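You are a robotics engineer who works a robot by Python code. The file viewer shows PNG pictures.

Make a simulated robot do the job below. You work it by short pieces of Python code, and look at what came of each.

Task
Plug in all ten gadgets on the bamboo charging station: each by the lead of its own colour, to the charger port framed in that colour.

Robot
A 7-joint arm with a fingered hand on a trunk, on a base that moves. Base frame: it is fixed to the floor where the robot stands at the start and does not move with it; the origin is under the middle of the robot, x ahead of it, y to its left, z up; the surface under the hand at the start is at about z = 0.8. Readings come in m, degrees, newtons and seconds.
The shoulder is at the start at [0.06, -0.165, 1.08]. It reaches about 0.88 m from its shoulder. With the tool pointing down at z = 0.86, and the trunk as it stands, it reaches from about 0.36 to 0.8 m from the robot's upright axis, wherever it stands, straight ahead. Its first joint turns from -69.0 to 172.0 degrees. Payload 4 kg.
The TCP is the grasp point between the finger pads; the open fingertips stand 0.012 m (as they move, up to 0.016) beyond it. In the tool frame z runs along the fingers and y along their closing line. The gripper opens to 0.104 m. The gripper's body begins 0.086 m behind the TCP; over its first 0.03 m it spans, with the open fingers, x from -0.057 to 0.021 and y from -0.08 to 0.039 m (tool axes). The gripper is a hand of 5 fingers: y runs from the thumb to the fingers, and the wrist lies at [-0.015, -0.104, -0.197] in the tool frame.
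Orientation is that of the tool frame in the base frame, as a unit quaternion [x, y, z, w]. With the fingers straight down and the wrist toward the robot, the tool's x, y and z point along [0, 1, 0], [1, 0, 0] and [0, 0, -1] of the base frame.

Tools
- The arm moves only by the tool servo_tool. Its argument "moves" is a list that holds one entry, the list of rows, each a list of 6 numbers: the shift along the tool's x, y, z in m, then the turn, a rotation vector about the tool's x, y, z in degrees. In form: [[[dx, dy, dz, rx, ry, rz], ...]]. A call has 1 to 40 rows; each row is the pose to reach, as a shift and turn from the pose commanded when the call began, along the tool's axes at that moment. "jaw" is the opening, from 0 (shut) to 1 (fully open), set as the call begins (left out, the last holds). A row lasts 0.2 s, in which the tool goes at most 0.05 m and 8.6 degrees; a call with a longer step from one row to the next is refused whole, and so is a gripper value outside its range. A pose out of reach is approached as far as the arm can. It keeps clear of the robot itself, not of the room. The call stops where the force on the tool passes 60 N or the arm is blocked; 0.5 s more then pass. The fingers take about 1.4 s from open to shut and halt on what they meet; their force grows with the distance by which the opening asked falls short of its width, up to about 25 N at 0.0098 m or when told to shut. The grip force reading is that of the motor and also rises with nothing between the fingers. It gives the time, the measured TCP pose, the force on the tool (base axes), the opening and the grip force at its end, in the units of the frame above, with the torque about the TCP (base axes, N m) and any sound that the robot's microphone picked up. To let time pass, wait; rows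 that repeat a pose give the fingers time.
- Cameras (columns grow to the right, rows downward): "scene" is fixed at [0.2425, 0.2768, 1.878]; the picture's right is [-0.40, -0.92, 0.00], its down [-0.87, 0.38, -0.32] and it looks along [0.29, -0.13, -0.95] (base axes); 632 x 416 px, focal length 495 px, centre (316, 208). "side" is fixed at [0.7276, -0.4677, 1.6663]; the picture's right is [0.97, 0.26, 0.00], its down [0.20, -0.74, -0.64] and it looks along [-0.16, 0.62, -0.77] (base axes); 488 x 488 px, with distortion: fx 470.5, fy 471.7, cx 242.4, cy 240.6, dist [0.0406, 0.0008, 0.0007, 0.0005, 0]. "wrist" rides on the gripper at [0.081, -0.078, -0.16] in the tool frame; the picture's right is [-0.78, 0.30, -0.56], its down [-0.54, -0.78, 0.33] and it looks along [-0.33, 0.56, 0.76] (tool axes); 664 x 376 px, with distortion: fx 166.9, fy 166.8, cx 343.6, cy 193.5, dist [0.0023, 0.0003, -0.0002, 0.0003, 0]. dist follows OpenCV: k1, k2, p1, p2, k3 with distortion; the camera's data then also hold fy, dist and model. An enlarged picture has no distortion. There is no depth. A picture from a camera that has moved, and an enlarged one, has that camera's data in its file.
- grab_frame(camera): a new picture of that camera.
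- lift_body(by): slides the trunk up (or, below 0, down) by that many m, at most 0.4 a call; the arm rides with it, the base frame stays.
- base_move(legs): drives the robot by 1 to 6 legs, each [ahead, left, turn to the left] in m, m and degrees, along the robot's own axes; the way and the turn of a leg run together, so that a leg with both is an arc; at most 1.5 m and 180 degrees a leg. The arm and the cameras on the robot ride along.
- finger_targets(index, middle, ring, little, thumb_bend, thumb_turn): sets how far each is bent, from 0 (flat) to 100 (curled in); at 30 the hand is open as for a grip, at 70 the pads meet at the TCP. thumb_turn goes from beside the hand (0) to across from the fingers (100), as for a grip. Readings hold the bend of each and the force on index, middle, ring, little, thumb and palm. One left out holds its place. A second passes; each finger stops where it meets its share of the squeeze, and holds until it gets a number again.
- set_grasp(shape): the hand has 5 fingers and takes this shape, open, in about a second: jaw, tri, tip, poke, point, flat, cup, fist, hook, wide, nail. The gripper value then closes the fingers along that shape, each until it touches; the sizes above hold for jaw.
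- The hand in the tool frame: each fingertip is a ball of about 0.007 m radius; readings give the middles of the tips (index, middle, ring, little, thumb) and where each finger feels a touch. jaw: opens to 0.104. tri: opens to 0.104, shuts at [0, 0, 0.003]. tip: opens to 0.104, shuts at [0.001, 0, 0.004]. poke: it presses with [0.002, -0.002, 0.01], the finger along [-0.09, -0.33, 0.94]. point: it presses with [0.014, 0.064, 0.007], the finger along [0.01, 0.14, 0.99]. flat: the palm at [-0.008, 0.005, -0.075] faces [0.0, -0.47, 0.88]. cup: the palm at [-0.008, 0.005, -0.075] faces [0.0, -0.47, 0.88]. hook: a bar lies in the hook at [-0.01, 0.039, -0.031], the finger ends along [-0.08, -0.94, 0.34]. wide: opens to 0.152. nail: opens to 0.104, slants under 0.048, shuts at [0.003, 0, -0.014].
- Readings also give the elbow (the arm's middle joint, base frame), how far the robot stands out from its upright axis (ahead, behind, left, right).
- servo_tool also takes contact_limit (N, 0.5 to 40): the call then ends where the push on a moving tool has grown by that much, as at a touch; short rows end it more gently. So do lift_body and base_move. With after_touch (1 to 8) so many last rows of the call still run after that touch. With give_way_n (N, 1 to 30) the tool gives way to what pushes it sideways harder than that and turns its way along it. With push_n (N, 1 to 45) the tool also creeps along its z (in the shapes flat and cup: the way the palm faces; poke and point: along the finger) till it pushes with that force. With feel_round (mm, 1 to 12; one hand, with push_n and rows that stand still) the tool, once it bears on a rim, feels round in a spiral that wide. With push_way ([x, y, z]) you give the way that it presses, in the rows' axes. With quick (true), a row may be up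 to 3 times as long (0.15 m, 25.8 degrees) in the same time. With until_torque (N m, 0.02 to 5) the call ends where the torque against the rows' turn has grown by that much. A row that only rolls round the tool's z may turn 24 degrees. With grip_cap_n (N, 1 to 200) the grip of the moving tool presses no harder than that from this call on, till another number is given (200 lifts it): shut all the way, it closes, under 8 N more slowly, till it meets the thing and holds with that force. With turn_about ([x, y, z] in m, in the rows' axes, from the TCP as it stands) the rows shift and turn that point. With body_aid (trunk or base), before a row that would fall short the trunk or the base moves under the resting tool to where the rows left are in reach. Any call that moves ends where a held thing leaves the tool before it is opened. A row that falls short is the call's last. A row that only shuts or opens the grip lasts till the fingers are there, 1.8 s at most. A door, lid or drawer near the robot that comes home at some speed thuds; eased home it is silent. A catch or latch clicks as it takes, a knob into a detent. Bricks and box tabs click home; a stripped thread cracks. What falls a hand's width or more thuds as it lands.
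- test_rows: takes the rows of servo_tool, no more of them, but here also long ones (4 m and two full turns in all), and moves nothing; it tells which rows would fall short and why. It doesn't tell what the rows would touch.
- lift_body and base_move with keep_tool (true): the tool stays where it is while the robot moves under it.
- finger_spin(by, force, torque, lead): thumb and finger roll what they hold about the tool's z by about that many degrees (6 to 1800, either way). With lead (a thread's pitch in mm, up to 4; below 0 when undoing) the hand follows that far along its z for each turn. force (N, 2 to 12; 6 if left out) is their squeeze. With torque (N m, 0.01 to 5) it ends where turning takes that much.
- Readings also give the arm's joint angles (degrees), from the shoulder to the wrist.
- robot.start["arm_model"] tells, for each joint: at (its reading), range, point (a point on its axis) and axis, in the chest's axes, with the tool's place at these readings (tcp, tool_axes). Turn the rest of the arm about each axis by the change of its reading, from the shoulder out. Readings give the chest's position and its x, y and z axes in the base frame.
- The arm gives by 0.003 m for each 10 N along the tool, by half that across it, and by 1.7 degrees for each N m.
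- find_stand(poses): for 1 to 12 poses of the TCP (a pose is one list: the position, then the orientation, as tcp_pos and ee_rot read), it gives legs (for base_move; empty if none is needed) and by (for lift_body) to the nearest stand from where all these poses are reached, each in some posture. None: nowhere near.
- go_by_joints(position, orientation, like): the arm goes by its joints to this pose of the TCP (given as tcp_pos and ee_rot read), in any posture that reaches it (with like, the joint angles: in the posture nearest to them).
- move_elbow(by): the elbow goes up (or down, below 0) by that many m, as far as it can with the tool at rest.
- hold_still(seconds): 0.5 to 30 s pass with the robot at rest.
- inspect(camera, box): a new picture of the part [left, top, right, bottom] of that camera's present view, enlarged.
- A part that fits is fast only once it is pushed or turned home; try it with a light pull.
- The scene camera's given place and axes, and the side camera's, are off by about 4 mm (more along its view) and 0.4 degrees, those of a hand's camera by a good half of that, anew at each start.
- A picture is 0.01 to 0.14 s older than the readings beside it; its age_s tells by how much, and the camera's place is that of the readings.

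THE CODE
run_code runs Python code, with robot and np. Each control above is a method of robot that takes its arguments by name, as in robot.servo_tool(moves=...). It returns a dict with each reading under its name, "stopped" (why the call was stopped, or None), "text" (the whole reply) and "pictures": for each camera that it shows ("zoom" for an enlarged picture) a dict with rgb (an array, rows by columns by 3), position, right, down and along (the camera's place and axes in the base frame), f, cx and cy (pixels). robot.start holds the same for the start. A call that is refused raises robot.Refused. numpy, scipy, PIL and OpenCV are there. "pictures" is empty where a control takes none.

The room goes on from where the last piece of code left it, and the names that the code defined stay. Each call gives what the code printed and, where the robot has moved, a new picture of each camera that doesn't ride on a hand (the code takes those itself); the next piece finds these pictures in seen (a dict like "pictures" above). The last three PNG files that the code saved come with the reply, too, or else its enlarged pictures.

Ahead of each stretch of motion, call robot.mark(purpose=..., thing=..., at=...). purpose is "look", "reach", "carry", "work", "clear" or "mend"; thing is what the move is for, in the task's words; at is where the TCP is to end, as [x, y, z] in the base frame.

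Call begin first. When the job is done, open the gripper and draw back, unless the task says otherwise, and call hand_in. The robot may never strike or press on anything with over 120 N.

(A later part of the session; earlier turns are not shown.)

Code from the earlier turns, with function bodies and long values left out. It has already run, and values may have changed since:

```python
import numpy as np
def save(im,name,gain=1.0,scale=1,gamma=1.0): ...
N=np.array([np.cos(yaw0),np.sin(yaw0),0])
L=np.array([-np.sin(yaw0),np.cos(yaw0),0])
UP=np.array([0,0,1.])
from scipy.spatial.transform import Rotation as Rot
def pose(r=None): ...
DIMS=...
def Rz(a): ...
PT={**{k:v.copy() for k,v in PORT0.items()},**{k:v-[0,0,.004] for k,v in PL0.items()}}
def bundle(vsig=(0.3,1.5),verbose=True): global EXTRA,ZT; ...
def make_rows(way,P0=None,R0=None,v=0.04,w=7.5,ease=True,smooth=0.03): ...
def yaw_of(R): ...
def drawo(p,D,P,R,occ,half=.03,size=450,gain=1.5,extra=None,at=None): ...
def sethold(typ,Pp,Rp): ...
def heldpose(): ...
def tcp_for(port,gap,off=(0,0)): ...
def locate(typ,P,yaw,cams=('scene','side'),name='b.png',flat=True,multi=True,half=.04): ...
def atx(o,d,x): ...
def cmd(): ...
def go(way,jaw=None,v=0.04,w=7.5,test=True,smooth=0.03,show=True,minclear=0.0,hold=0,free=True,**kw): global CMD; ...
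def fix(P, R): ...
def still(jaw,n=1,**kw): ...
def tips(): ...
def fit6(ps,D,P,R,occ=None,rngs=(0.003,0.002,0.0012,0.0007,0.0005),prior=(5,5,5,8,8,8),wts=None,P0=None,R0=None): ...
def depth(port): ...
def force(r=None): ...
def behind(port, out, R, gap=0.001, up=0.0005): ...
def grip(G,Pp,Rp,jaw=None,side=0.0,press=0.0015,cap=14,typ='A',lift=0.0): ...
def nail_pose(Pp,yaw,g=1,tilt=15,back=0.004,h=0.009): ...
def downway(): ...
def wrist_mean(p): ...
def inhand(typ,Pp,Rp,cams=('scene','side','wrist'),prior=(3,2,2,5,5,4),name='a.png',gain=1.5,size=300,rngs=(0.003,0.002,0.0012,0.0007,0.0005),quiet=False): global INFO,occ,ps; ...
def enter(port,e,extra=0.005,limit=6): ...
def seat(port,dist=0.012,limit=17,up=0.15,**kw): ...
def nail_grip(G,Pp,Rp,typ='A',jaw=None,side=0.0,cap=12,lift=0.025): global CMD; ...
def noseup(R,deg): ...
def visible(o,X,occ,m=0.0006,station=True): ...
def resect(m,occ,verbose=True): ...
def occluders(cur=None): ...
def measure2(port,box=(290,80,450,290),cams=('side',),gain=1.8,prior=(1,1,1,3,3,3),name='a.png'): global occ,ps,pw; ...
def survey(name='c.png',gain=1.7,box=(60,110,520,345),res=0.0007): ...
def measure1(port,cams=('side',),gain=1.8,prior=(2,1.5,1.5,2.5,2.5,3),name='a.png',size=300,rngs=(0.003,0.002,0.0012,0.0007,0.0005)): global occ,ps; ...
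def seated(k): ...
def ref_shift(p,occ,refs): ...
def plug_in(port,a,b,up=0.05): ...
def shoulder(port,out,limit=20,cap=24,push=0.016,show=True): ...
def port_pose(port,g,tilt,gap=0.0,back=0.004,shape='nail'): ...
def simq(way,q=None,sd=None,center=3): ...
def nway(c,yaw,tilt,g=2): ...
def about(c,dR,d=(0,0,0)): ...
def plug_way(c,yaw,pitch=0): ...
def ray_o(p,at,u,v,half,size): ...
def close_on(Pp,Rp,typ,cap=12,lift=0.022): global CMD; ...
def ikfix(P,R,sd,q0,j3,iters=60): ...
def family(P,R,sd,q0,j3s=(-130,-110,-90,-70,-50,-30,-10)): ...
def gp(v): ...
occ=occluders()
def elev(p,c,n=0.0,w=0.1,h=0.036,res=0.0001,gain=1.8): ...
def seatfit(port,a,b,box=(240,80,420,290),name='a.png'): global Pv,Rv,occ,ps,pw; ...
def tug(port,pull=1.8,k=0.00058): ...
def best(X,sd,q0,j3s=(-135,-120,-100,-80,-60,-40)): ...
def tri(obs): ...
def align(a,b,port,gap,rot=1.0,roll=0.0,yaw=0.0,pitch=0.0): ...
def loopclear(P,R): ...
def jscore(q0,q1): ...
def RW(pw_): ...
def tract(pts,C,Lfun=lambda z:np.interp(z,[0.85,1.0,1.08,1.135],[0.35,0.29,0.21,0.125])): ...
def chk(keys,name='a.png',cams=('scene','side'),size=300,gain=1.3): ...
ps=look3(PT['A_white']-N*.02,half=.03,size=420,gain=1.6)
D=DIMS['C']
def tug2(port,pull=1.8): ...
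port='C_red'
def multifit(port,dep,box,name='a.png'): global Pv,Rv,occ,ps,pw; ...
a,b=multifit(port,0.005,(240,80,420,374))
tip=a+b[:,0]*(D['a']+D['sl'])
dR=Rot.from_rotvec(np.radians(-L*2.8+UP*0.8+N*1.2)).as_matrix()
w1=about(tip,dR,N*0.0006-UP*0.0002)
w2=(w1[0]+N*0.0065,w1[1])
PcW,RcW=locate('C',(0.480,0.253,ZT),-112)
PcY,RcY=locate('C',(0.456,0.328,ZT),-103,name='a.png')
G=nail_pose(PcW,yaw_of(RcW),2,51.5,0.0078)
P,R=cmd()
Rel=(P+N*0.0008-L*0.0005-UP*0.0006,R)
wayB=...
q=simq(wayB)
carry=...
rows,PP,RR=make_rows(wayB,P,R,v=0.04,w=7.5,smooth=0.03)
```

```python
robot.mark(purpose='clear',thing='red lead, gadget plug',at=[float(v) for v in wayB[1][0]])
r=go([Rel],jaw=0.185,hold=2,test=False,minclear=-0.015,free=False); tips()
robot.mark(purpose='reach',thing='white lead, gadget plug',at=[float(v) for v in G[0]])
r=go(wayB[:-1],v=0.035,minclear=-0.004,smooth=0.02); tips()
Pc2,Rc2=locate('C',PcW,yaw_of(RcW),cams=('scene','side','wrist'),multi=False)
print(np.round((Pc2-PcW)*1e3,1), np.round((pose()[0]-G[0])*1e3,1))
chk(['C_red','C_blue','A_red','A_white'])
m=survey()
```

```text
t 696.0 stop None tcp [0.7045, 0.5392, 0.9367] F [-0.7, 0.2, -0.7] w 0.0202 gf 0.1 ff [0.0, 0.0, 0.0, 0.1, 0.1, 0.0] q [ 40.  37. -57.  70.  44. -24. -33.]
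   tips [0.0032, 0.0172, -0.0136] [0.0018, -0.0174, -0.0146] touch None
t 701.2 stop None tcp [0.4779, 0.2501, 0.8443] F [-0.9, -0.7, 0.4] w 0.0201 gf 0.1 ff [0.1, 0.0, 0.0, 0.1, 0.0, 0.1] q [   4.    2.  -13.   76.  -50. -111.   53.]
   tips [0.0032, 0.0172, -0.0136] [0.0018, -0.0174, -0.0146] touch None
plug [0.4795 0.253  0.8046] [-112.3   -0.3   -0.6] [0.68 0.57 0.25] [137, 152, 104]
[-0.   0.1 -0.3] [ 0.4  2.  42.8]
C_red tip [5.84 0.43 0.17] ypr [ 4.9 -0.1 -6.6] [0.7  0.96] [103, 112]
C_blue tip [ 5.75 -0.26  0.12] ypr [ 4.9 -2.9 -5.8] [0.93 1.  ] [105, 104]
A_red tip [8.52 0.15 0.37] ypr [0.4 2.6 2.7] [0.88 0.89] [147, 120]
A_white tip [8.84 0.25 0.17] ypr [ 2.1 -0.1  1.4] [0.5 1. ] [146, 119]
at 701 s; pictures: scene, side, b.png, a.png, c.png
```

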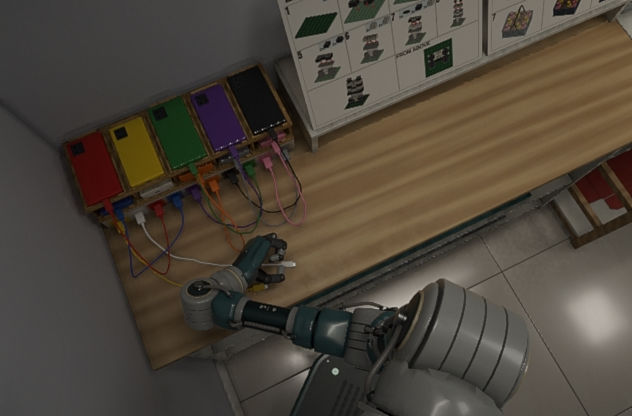

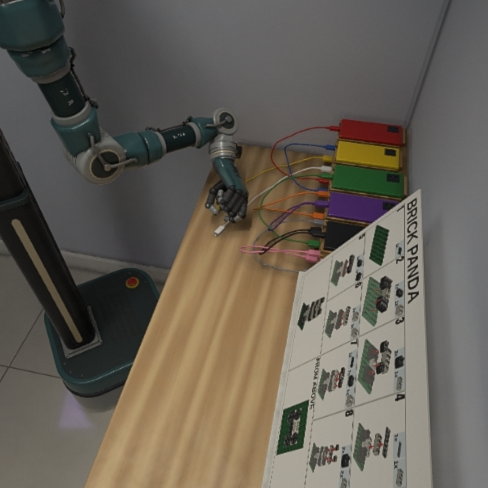

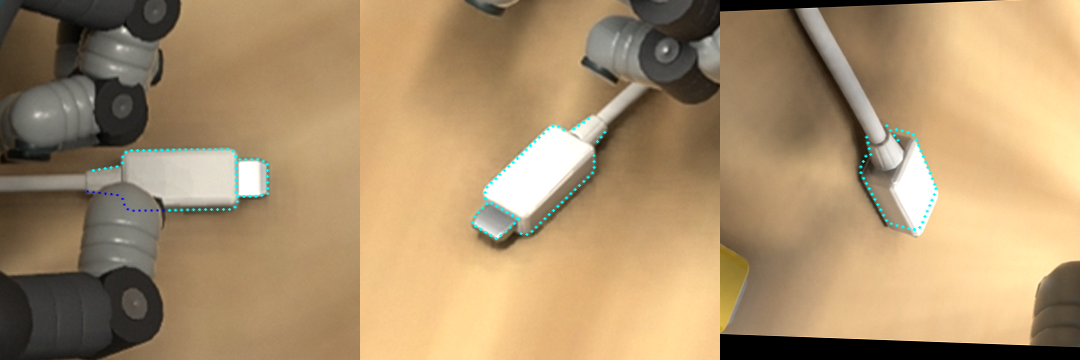

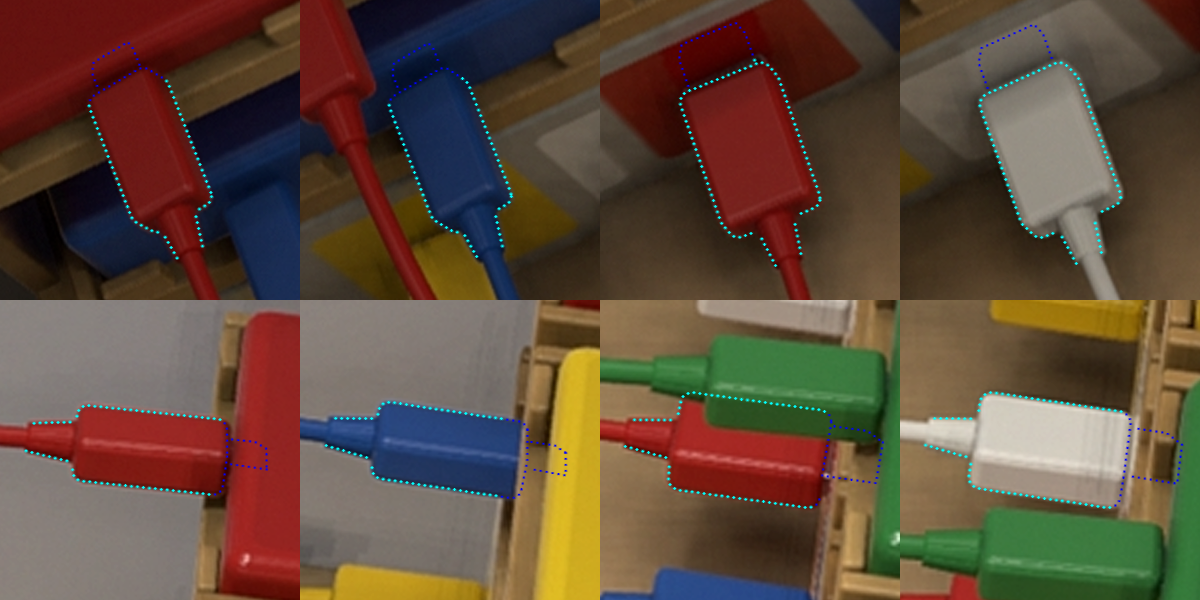

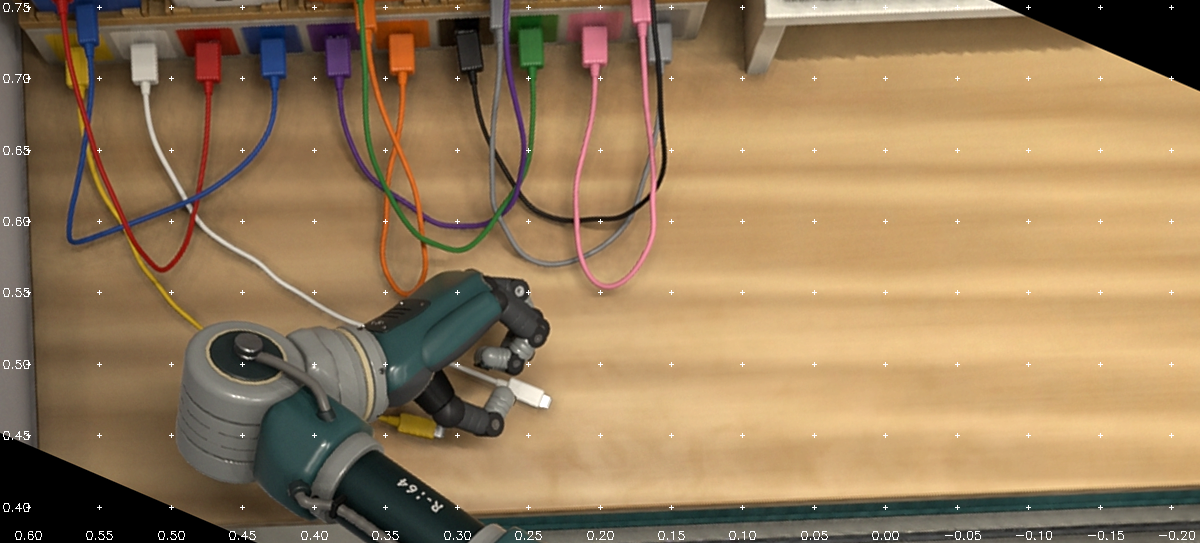

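```python
r=go([(G[0]+UP*0.014,G[1])],v=0.012,minclear=-0.004); tips()
nail_grip(G,Pc2,Rz(yaw_of(Rc2)),'C',cap=12,lift=0.025)
a,b=inhand('C',*heldpose())
```

```text
t 702.4 stop None tcp [0.4783, 0.248, 0.8145] F [0.0, 0.5, -1.0] w 0.0201 gf 0.1 ff [0.1, 0.1, 0.1, 0.0, 0.1, 0.0] q [   5.    1.  -12.   68.  -49. -107.   57.]
   tips [0.0032, 0.0172, -0.0136] [0.0018, -0.0174, -0.0146] touch None
t 704.2 stop stopped in row 6: the force on the tool changed by as much as was asked; the commanded pose now lies on the row's line, as far along as the tool got tcp [0.4776, 0.2496, 0.8017] F [0.3, 0.6, 1.9] w 0.0192 gf 0.1 ff [0.7, 0.0, 0.0, 0.0, 0.4, 0.0] q [   6.    0.  -12.   65.  -48. -105.   59.]
   off [0.1 1.5 0.2]
   z 0.3 [-1.0, 0.4, 2.6] [0.4, 0.0, 0.0, 0.1, 3.0, 0.0]
t 706.0 stop None tcp [0.478, 0.2493, 0.8015] F [0.3, -0.9, 4.0] w 0.0106 gf 12.2 ff [8.6, 0.0, 0.0, 0.1, 6.8, 0.1] q [   6.    0.  -12.   65.  -48. -105.   59.]
   tips [0.004, 0.0114, -0.014] [0.0032, -0.0138, -0.0161] touch [[0.0032, 0.006, -0.01], [0.0024, -0.008, -0.0124]]
t 707.4 stop None tcp [0.478, 0.2495, 0.8257] F [-0.7, -0.6, 0.1] w 0.0085 gf 5.5 ff [4.7, 0.1, 0.0, 0.1, 4.7, 0.0] q [   5.    1.  -12.   72.  -49. -109.   55.]
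   tips [0.0041, 0.0104, -0.0128] [0.0026, -0.0129, -0.0156] touch [[0.0018, 0.005, -0.0119], [0.0017, -0.008, -0.0141]]
held [0.4774 0.2535 0.8284] [-114.    -0.2   -4.7] good [0.66 0.57 0.79] [124, 112, 34] sd [0.09 0.11 0.16 1.64 0.6  0.37] sh [0.87 0.07 0.68] moved [ 0.5 -0.9 -0.9]
at 707 s; pictures: scene, side, a.png
```

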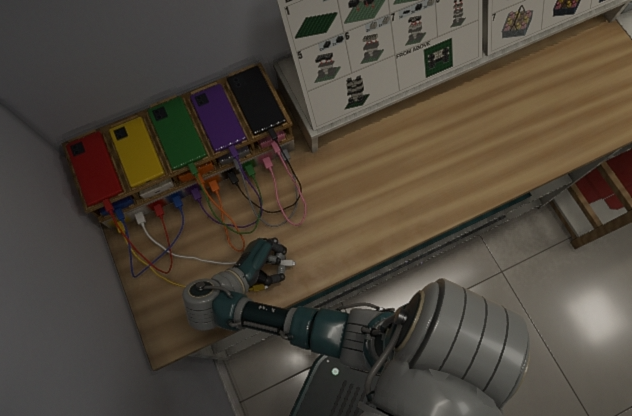

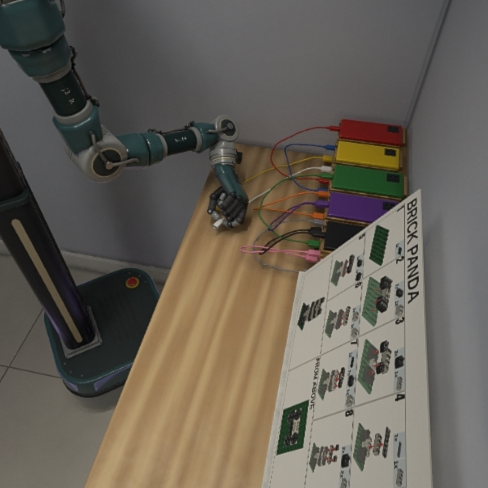

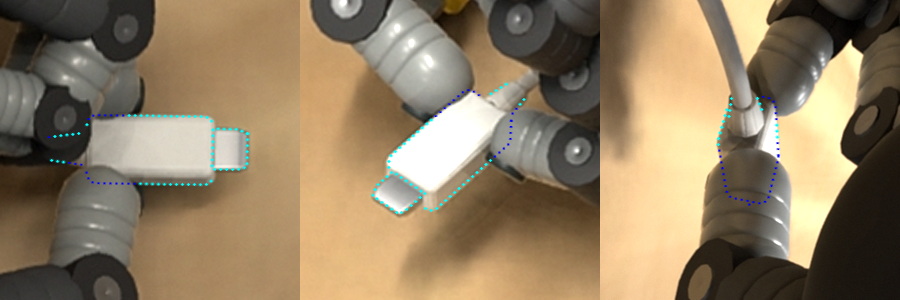

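```python
sethold('C',a,b@Rot.from_euler('x',2,degrees=True).as_matrix()); port='C_white'
robot.mark(purpose='carry',thing='white lead, gadget plug',at=[float(v) for v in tcp_for(port,0.018)[0]])
way=[plug_way((.465,.295,.87),-92),plug_way((.47,.36,.90),-58),plug_way((.515,.415,.915),-25),plug_way((.585,.435,.91),-3),plug_way((.64,.444,.888),2),tcp_for(port,0.018)]
r=go(way,v=0.024,jaw=0.0,grip_cap_n=22); tips()
a,b=measure2(port,box=(265,80,440,330),gain=1.4)
m=survey()
```

```text
t 712.1 stop None tcp [0.6821, 0.4525, 0.8779] F [0.1, -0.4, -0.6] w 0.0066 gf 10.3 ff [10.0, 0.0, 0.0, 0.0, 10.1, 0.0] q [ 19.  39. -48.  78. -24. -20.  13.]
   tips [0.0038, 0.0098, -0.0131] [0.0042, -0.0135, -0.0151] touch [[0.0018, 0.005, -0.0109], [0.002, -0.0077, -0.0118]]
resect [-0.72 -0.11 -0.06 -1.52  0.96 -3.2 ] edges 220 good 0.87 ports 0
read [-19.72   2.23  -1.56] pred [-19.5    0.84  -1.95] fit [-18.95   0.96  -2.33] [0.2 1.7 2.3] [0.66 0.76] [32, 110]
at 712 s; pictures: scene, side, a.png, c.png
```

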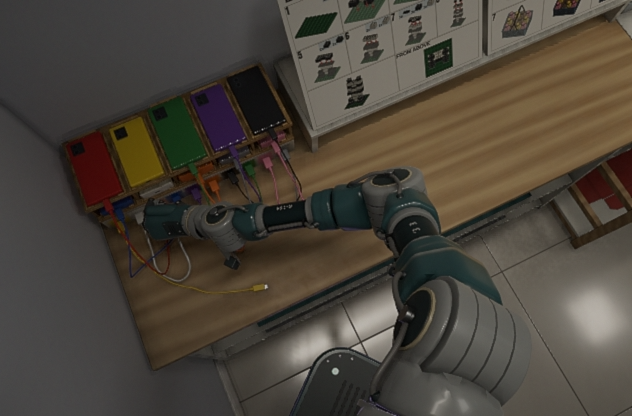

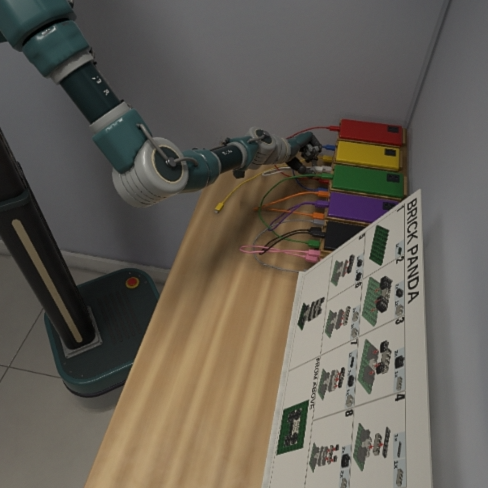

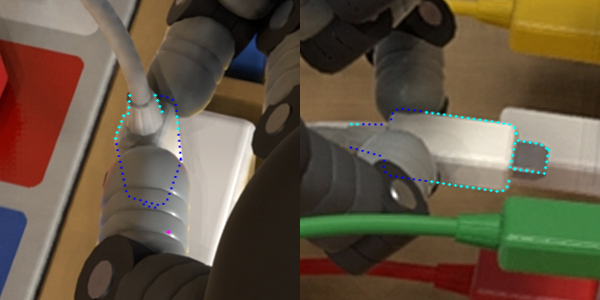

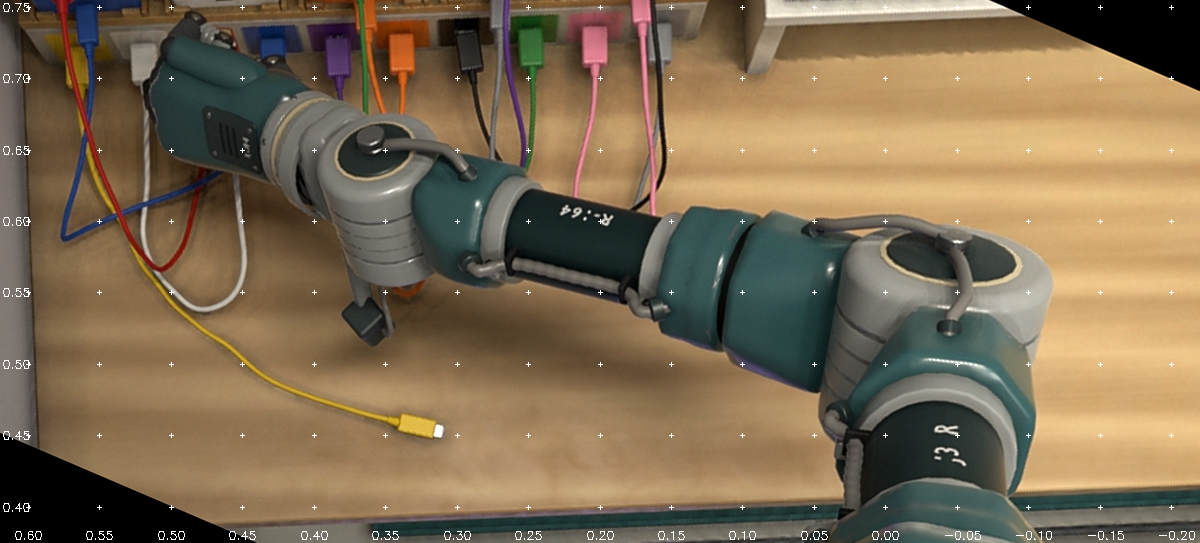

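```python
robot.mark(purpose='work',thing='white lead, gadget plug into the white gadget',at=[float(v) for v in tcp_for(port,-0.007)[0]])
r=go([align(a,b,port,0.004,rot=0.85,roll=0,yaw=2.5,pitch=0)],v=0.005,test=False,minclear=-0.004,hold=1); tips()
a,b=measure2(port,box=(265,80,440,330),gain=1.4)
save(np.hstack([drawo(p,DIMS['C'],a,b,occ,half=.018,size=500,gain=1.4,at=PT[port]-N*.008,extra=[PT[port]]) for p in ps]),'b.png')
```

```text
t 713.5 stop None tcp [0.6983, 0.4487, 0.8798] F [-0.2, 0.1, -0.3] w 0.0066 gf 9.7 ff [9.8, 0.1, 0.0, 0.0, 10.1, 0.1] q [ 26.  43. -57.  76. -14. -17.  10.]
   tips [0.0038, 0.0098, -0.0131] [0.0042, -0.0135, -0.0151] touch [[0.0011, 0.005, -0.0112], [0.0019, -0.0079, -0.0127]]
resect [-0.78 -0.2   1.06 -2.83  1.32 -2.09] edges 209 good 0.8 ports 0
read [-2.96 -0.86 -0.51] pred [-3.11 -0.17  0.14] fit [-2.74 -0.59  0.13] [3.9 0.1 2.4] [0.61 0.57] [36, 97]
at 714 s; pictures: scene, side, a.png, b.png
```

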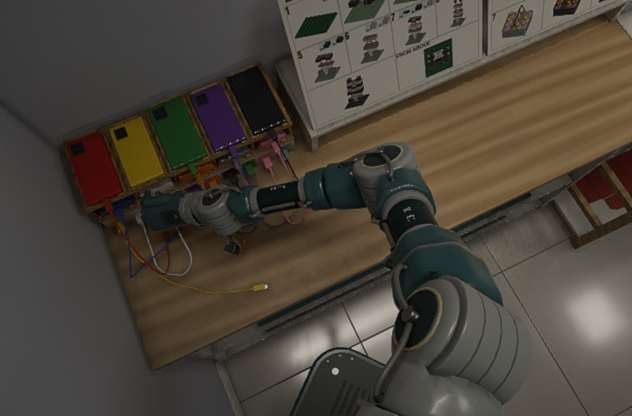

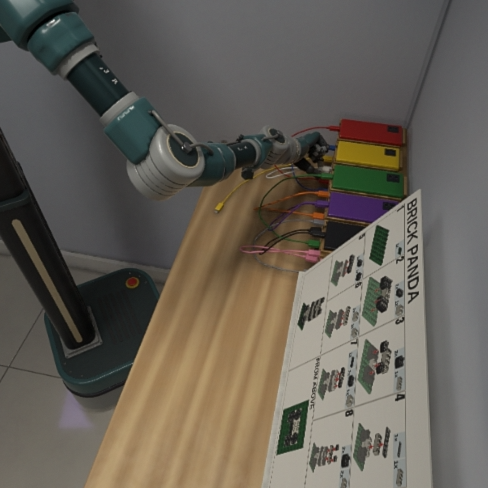

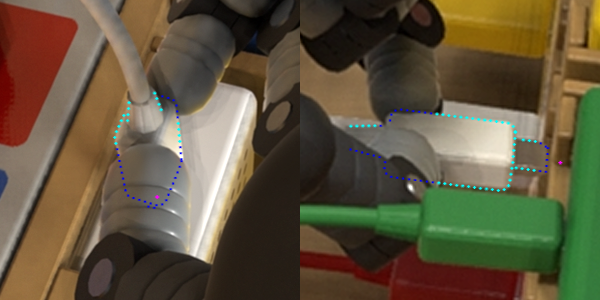

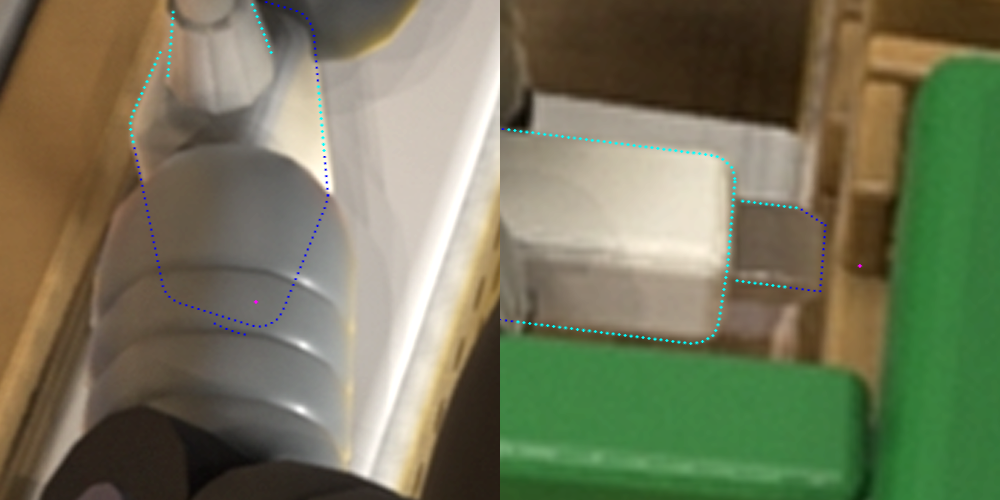

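```python
d=enter(port,[-2.8,-0.4,0.1],extra=0.005,limit=6); tips()
a,b=multifit(port,0.002,(265,80,440,330))
```

```text
t 715.3 stop None tcp [0.7039, 0.4495, 0.8806] F [-4.6, -0.7, 0.3] w 0.007 gf 21.6 ff [17.0, 0.1, 0.1, 0.0, 16.9, 0.1] q [ 27.  43. -57.  74. -13. -16.  10.]
   depth [ 3.04 -0.72  0.27] F [-4.6 -0.5  0.3]
   tips [0.0042, 0.0094, -0.0133] [0.0044, -0.013, -0.016] touch [[0.0014, 0.0051, -0.0105], [0.0019, -0.0079, -0.0093]]
resect [-1.17 -0.81 -0.84 -2.6   0.34 -1.3 ] edges 202 good 0.8 ports 0
0.68 [ 2.76 -0.92  0.65] [ 0.1 -1.1 -0.6] [0.85 0.5 ]
0.64 [ 1.59 -0.56  0.57] [ 2.3 -1.9 -0.4] [0.82 0.46]
0.62 [ 2.21 -0.78  0.56] [ 0.9 -1.6 -0.7] [0.82 0.43]
0.62 [ 1.47 -0.72  0.7 ] [ 2.  -1.7 -0.5] [0.82 0.43]
[[-11.5   9.8   3.5]
 [-10.8 -12.8   4.8]]
at 715 s; pictures: scene, side, a.png
```

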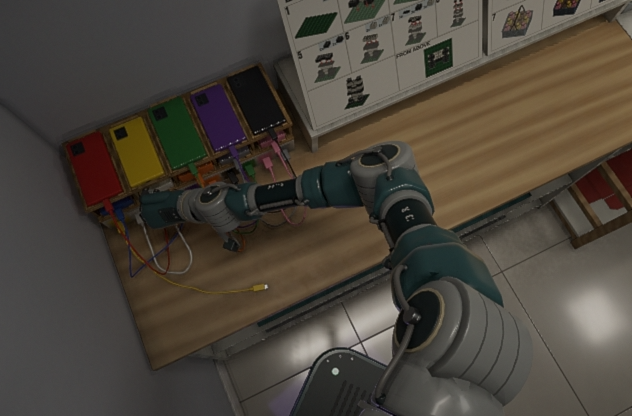

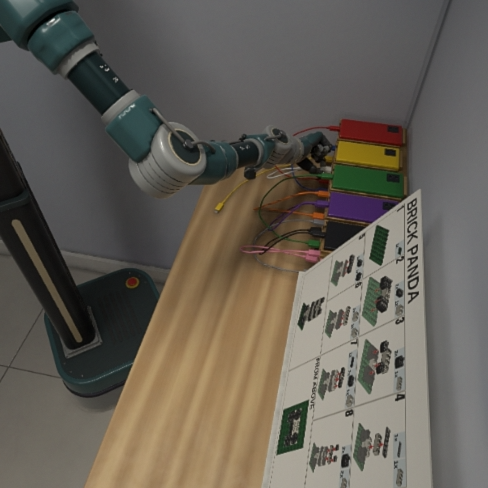

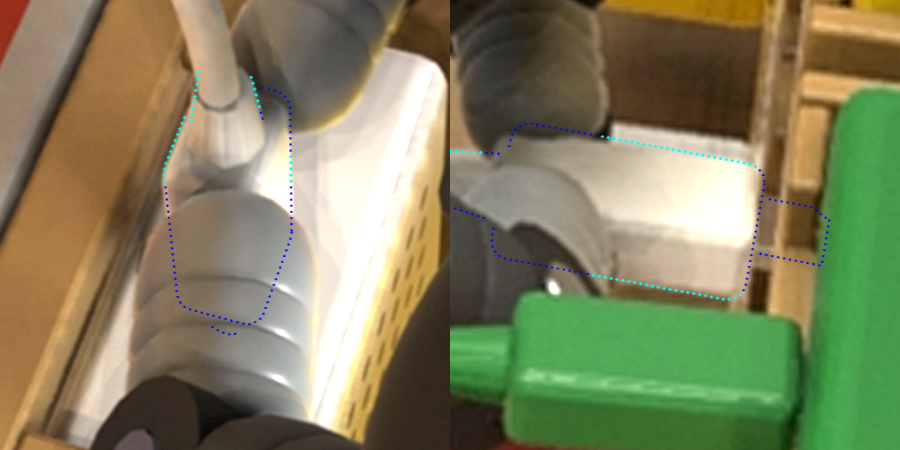

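```python
P,R=cmd()
r=go([(P+N*0.002-UP*0.0007-L*0.0003,R),(P+N*0.0115-UP*0.0006-L*0.0003,R)],v=0.0014,smooth=0,contact_limit=11,test=False,minclear=-0.012,free=False,jaw=0.0,grip_cap_n=200); print(depth(port),force()); tips()
```

```text
t 717.8 stop None tcp [0.7109, 0.4512, 0.8803] F [-13.0, -2.7, 0.2] w 0.0073 gf 25.4 ff [23.3, 0.1, 0.0, 0.1, 25.6, 0.0] q [ 29.  42. -58.  72. -12. -14.   9.]
  HEARD snap
[10.11  0.77 -0.06] [-13.1  -2.2   0.2]
   tips [0.004, 0.0087, -0.0133] [0.0056, -0.0135, -0.0156] touch [[0.0033, 0.0052, -0.0111], [0.0014, -0.0079, -0.0098]]
at 718 s; pictures: scene, side
```

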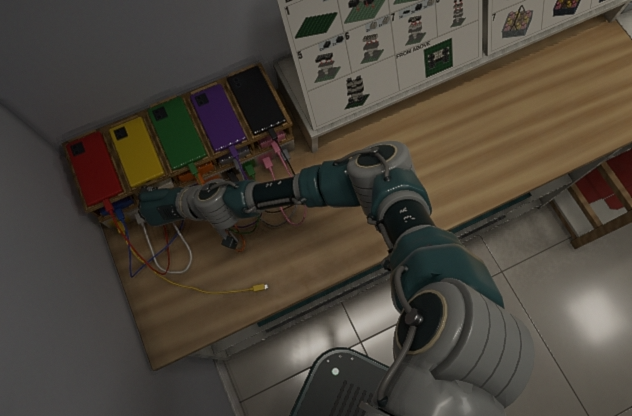

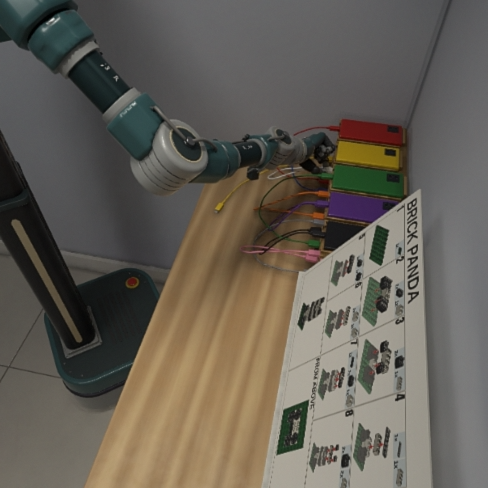

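```python
print(tug2(port)); tips()
PcY,RcY=locate('C',PcY,-103,name='a.png',multi=False)
m=survey()
G=nail_pose(PcY,yaw_of(RcY),2,35,0.0088)
P,R=cmd()
wayB=[(P-N*0.008+UP*0.008,R),(P-N*0.03+UP*0.03,R),(P-N*0.085+UP*0.06-L*0.015,Rz(-10)@R),nway((.515,.40,.95),-50,45,2),nway((.463,.355,0.91),-92,37,2),(G[0]+UP*0.045,G[1]),(G[0]+UP*0.014,G[1])]
q=simq(wayB)
t=go(wayB,v=0.04,test='only',minclear=-0.01)
carry=[nway((.456,.33,.83),-103,35),nway((.45,.36,.89),-82,35),nway((.47,.40,.95),-50,35),nway((.52,.43,.97),-22,35),nway((.585,.44,.965),-2,35),nway((.64,.446,.948),2,35),nway((.672,.447,.946),2.3,35),nway((.697,.448,.946),2.3,35)]
q2=simq(carry,q)
```

```text
t 719.5 stop None tcp [0.7071, 0.4495, 0.8791] F [-0.4, 0.8, -1.6] w 0.0064 gf 11.1 ff [13.7, 0.0, 0.1, 0.0, 13.7, 0.0] q [ 28.  42. -57.  73. -13. -15.   9.]
   eased [-0.4  0.8 -1.6] [-3.9 -1.5 -1.2]
t 720.3 stop None tcp [0.7071, 0.4496, 0.88] F [1.7, -1.3, -0.7] w 0.0064 gf 10.6 ff [9.2, 0.1, 0.0, 0.0, 9.6, 0.0] q [ 27.  42. -57.  74. -13. -15.   9.]
   pull [ 1.6 -1.4 -0.7] [-3.9 -1.4 -0.3]
None
   tips [0.005, 0.0105, -0.013] [0.0023, -0.0129, -0.0143] touch [[0.0035, 0.0048, -0.0118], [0.0011, -0.0076, -0.0125]]
plug [0.4563 0.3279 0.8048] [-103.1   -2.    -1.2] [0.88 0.73] [168, 147]
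   5 [0.58 0.41 0.94] [ 12.  37. -48. 105. -24. -67.  20.] 0.0
   11 [0.5  0.37 0.93] [   5.   14.  -38.  100.  -40. -100.   35.] 0.0
   17 [0.46 0.33 0.82] [   0.   -3.  -18.   81.  -48. -100.   60.] 0.0
   18 [0.46 0.33 0.81] [  1.  -3. -17.  78. -49. -98.  61.] 0.0
  worst (0.02, 'station', 'lit1', 0)
(0.017521426394227074, 'station', 'lit1') 19 every row is in reach

   5 [0.46 0.37 0.91] [ -6.   4. -27. 105. -48. -89.  30.] 0.0
   11 [0.53 0.42 0.96] [ -1.  23. -27. 114. -16. -68.   0.] 0.0
   17 [0.7  0.45 0.93] [ 23.  41. -37.  84.  35. -34. -33.] 0.0
   18 [0.71 0.45 0.93] [ 25.  42. -38.  81.  37. -33. -35.] 0.0
  worst (0.01, 'station', 'thb1', 18)
at 720 s; pictures: scene, side, a.png, c.png
```

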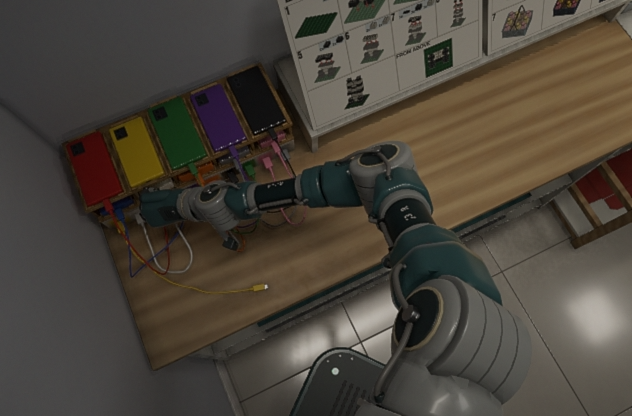

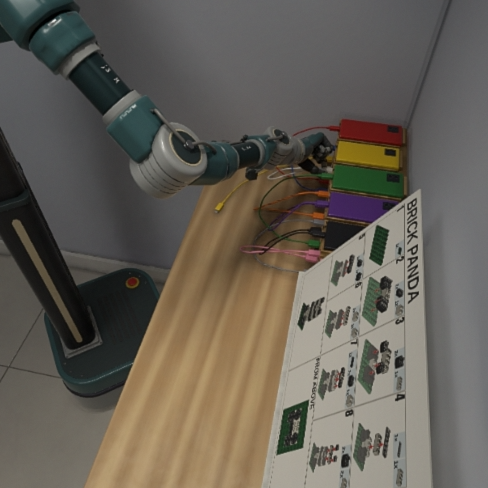

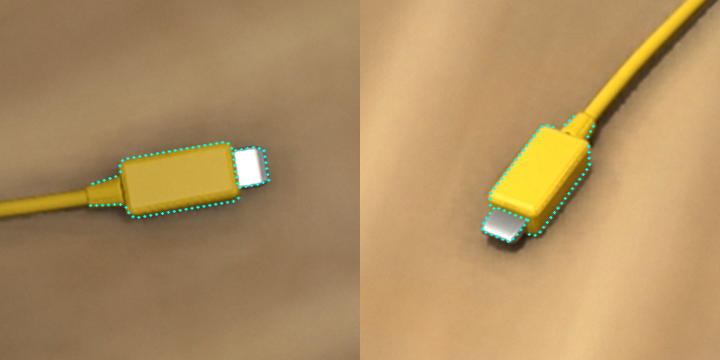

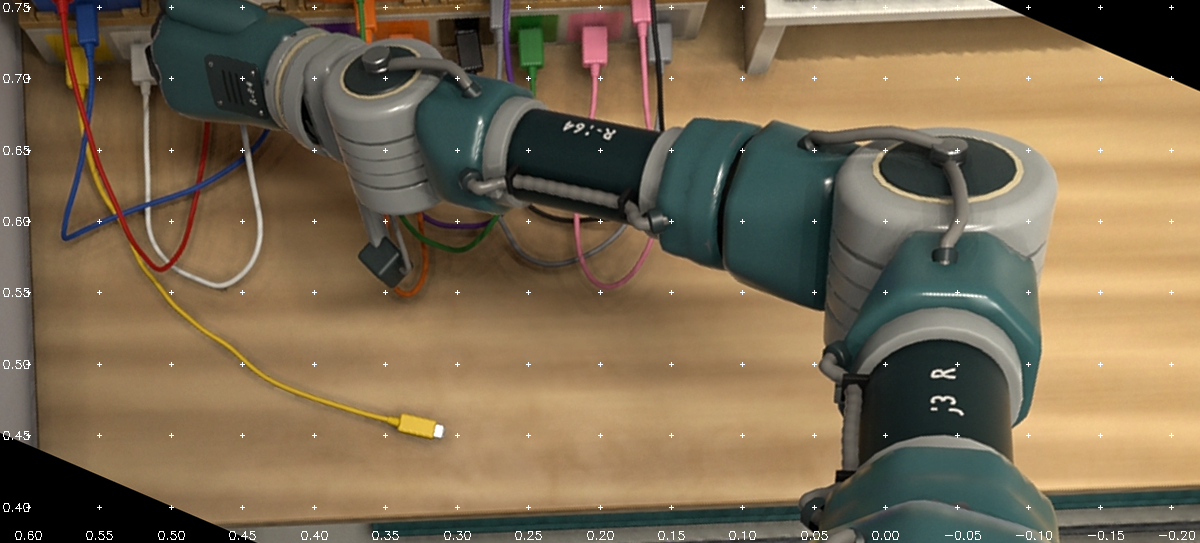

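```python
G=nail_pose(PcY,yaw_of(RcY),2,35,0.0083); wayB[-2]=(G[0]+UP*0.045,G[1])
robot.mark(purpose='clear',thing='white lead, gadget plug',at=[float(v) for v in wayB[1][0]])
r=go([(P+N*0.0008-L*0.0004-UP*0.0003,R)],jaw=0.185,hold=2,test=False,minclear=-0.015,free=False); tips()
robot.mark(purpose='reach',thing='yellow lead, gadget plug',at=[float(v) for v in G[0]])
r=go(wayB[:-1],v=0.033,minclear=-0.004,smooth=0.02); tips()
Pc2,Rc2=locate('C',PcY,yaw_of(RcY),cams=('scene','side','wrist'),multi=False)
print(np.round((Pc2-PcY)*1e3,1), np.round((pose()[0]-G[0])*1e3,1))
chk(['C_white','A_white','C_green','A_yellow'])
m=survey()
```

```text
t 722.2 stop None tcp [0.707, 0.4502, 0.8791] F [0.2, 0.8, 0.4] w 0.0196 gf 0.0 ff [0.0, 0.1, 0.0, 0.0, 0.0, 0.0] q [ 28.  42. -57.  73. -13. -15.   9.]
   tips [0.0033, 0.0171, -0.0134] [0.0014, -0.0179, -0.0146] touch None
t 726.5 stop None tcp [0.4556, 0.3259, 0.8427] F [0.5, 1.0, 0.2] w 0.0195 gf 0.3 ff [0.1, 0.0, 0.1, 0.1, 0.1, 0.0] q [   3.    5.  -26.   85.  -39. -108.   63.]
   tips [0.0033, 0.0171, -0.0134] [0.0014, -0.0179, -0.0146] touch None
plug [0.456  0.328  0.8041] [-101.9   -0.5   -0.3] [0.54 0.66 0.54] [135, 146, 134]
[-0.3  0.2 -0.7] [-0.2 -0.1 44.6]
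C_white tip [ 6.07 -0.12 -1.09] ypr [ 3.6  0.9 -5.5] [0.52 0.4 ] [106, 103]
A_white tip [8.74 0.03 0.7 ] ypr [ 1.7  0.8 -0.4] [0.51 0.57] [147, 118]
C_green tip [ 6.1  -0.53 -0.01] ypr [ 5.2  0.6 -1.9] [0.93 1.  ] [109, 113]
A_yellow tip [ 8.43  0.1  -0.34] ypr [ 2.7 -0.7  3. ] [0.46 0.88] [148, 121]
at 727 s; pictures: scene, side, b.png, a.png, c.png
```

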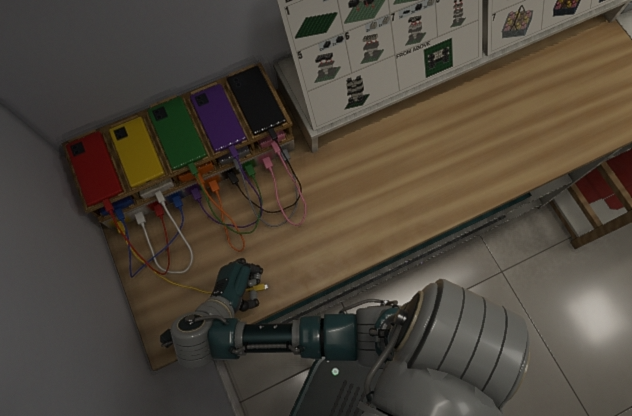

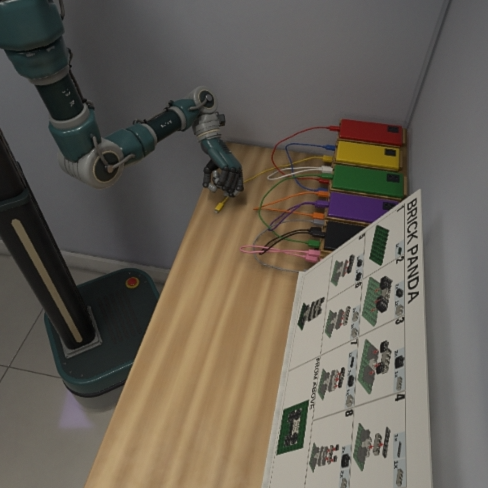

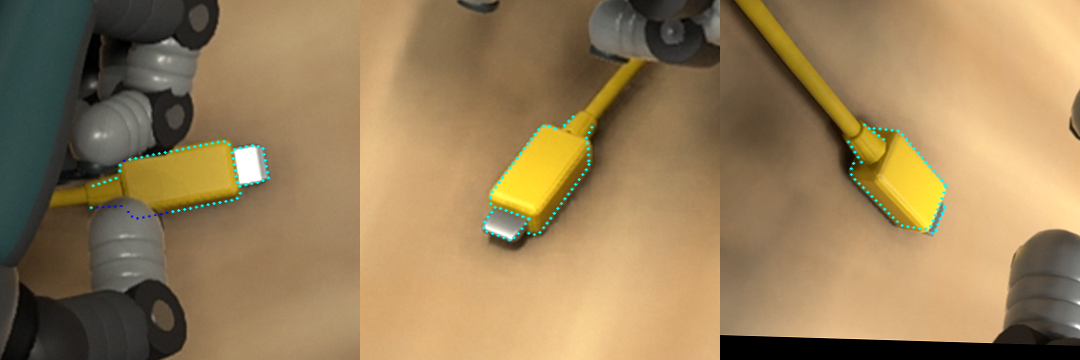

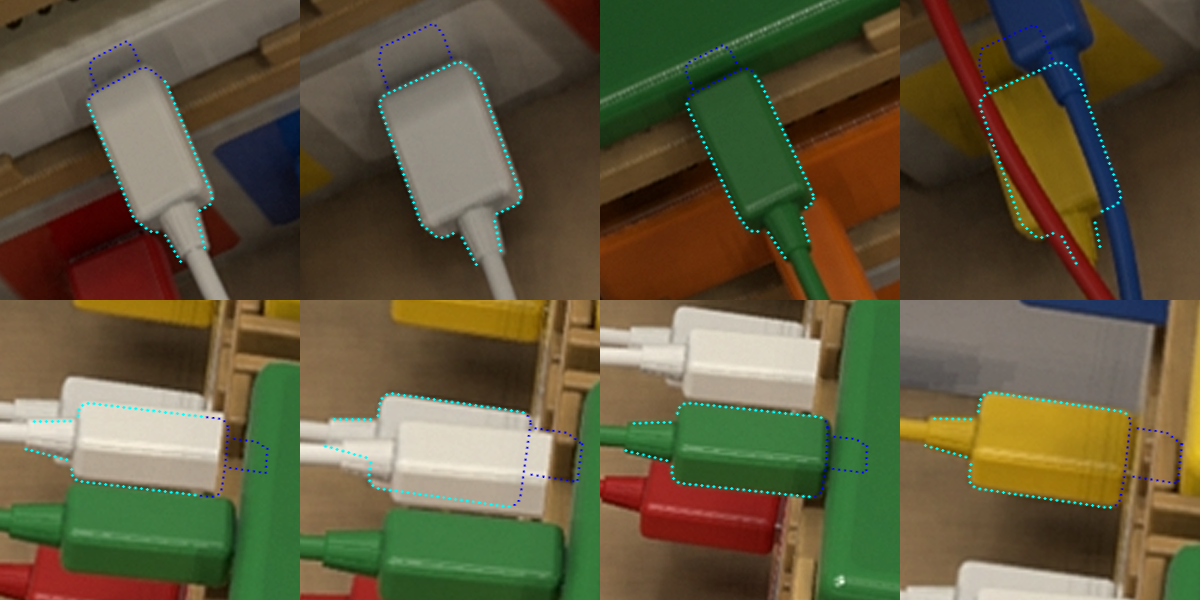

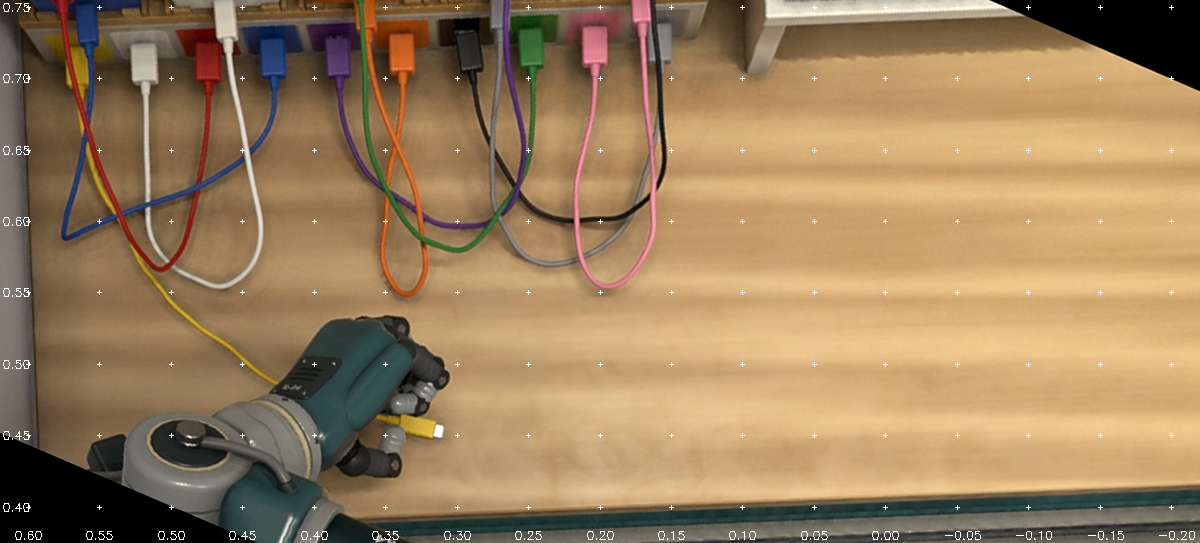

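```python
r=go([(G[0]+UP*0.014,G[1])],v=0.012,minclear=-0.004); tips()
nail_grip(G,PcY,Rz(-102.6),'C',cap=12,lift=0.025)
a,b=inhand('C',*heldpose())
```

```text
t 727.8 stop None tcp [0.4549, 0.326, 0.8116] F [-0.4, 0.0, 0.0] w 0.0195 gf 0.0 ff [0.0, 0.1, 0.0, 0.0, 0.0, 0.0] q [   3.    4.  -26.   79.  -39. -103.   66.]
   tips [0.0033, 0.0171, -0.0134] [0.0014, -0.0179, -0.0146] touch None
t 729.5 stop stopped in row 6: the force on the tool changed by as much as was asked; the commanded pose now lies on the row's line, as far along as the tool got tcp [0.4569, 0.3249, 0.7985] F [0.5, 0.0, 0.0] w 0.0193 gf 0.1 ff [0.3, 0.1, 0.0, 0.1, 0.1, 0.1] q [   4.    3.  -26.   76.  -39. -101.   68.]
   off [ 1.1 -1.1  0.4]
   z -0.1 [-0.5, -1.1, 3.1] [2.5, 0.0, 0.0, 0.1, 1.2, 0.0]
t 731.3 stop None tcp [0.4563, 0.326, 0.7985] F [1.1, -0.1, 1.1] w 0.0116 gf 10.2 ff [4.6, 0.0, 0.1, 0.1, 2.6, 0.0] q [   4.    3.  -26.   75.  -39. -101.   68.]
   tips [0.0034, 0.0115, -0.0151] [0.0019, -0.0142, -0.0161] touch [[0.0044, 0.0061, -0.0114], [0.0019, -0.0078, -0.0157]]
t 732.6 stop None tcp [0.4562, 0.3257, 0.8212] F [0.4, -0.8, -0.1] w 0.0089 gf 5.3 ff [4.2, 0.1, 0.1, 0.0, 4.1, 0.0] q [   3.    4.  -26.   81.  -40. -104.   65.]
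   tips [0.0035, 0.0107, -0.0145] [0.003, -0.0121, -0.0148] touch [[0.0029, 0.0056, -0.0124], [0.0021, -0.0074, -0.0137]]
held [0.456  0.3279 0.8284] [-105.1   -2.2   -0.4] good [0.91 0.73 0.73] [90, 97, 44] sd [0.08 0.1  0.18 1.76 0.65 0.35] sh [-1.07  0.12 -0.66] moved [-0.3  0.7  0.4]
at 733 s; pictures: scene, side, a.png
```

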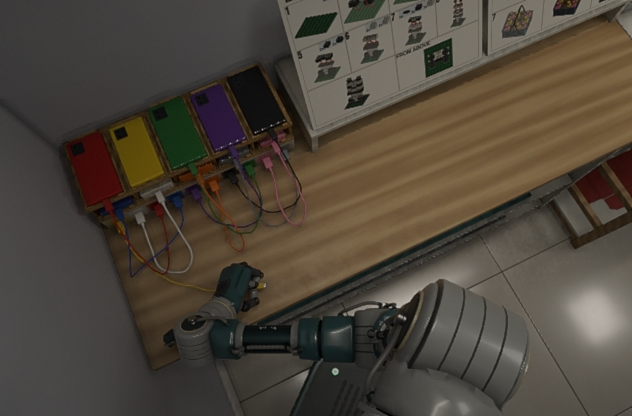

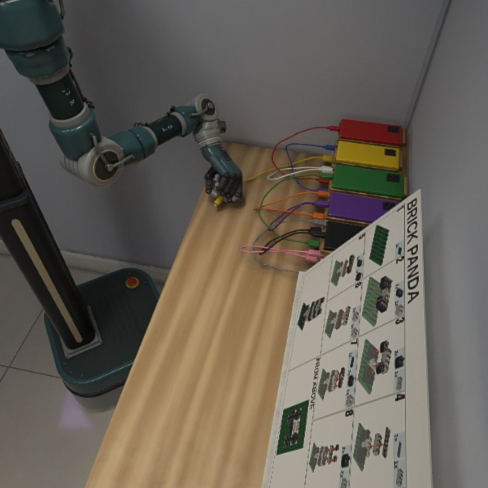

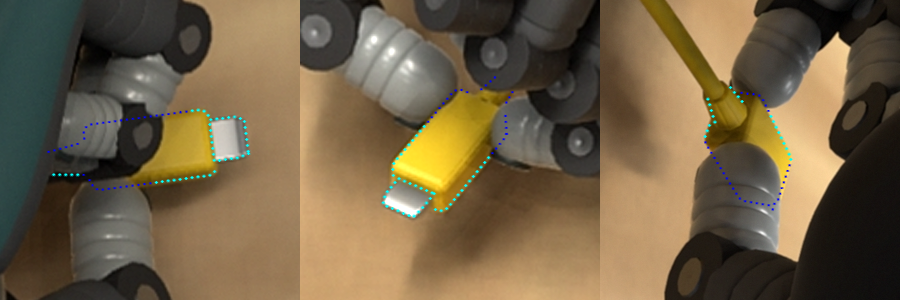

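```python
sethold('C',a,b); port='C_yellow'
robot.mark(purpose='carry',thing='yellow lead, gadget plug',at=[float(v) for v in tcp_for(port,0.018)[0]])
way=[plug_way((.455,.365,.88),-83),plug_way((.475,.41,.935),-51),plug_way((.52,.44,.96),-22),plug_way((.585,.447,.958),-2),plug_way((.64,.447,.946),2),tcp_for(port,0.018)]
r=go(way,v=0.022,jaw=0.0,grip_cap_n=22); tips()
a,b=measure2(port,box=(240,80,420,330))
m=survey()
```

```text
t 737.0 stop None tcp [0.6831, 0.4484, 0.9345] F [0.7, 0.3, -0.6] w 0.0079 gf 10.0 ff [9.4, 0.0, 0.1, 0.0, 9.4, 0.1] q [ 30.  49. -54.  87.  25. -28. -14.]
   tips [0.0032, 0.0097, -0.0138] [0.003, -0.0121, -0.0148] touch [[0.0007, 0.005, -0.0116], [0.0015, -0.0081, -0.0104]]
resect [ 0.56 -1.51  0.09 -1.81  1.38 -0.59] edges 234 good 0.75 ports 0
read [-18.21  -0.56   0.  ] pred [-17.88  -0.39   0.5 ] fit [-16.57  -1.44   0.34] [2.1 4.2 1.3] [0.9  0.73] [41, 103]
at 737 s; pictures: scene, side, a.png, c.png
```

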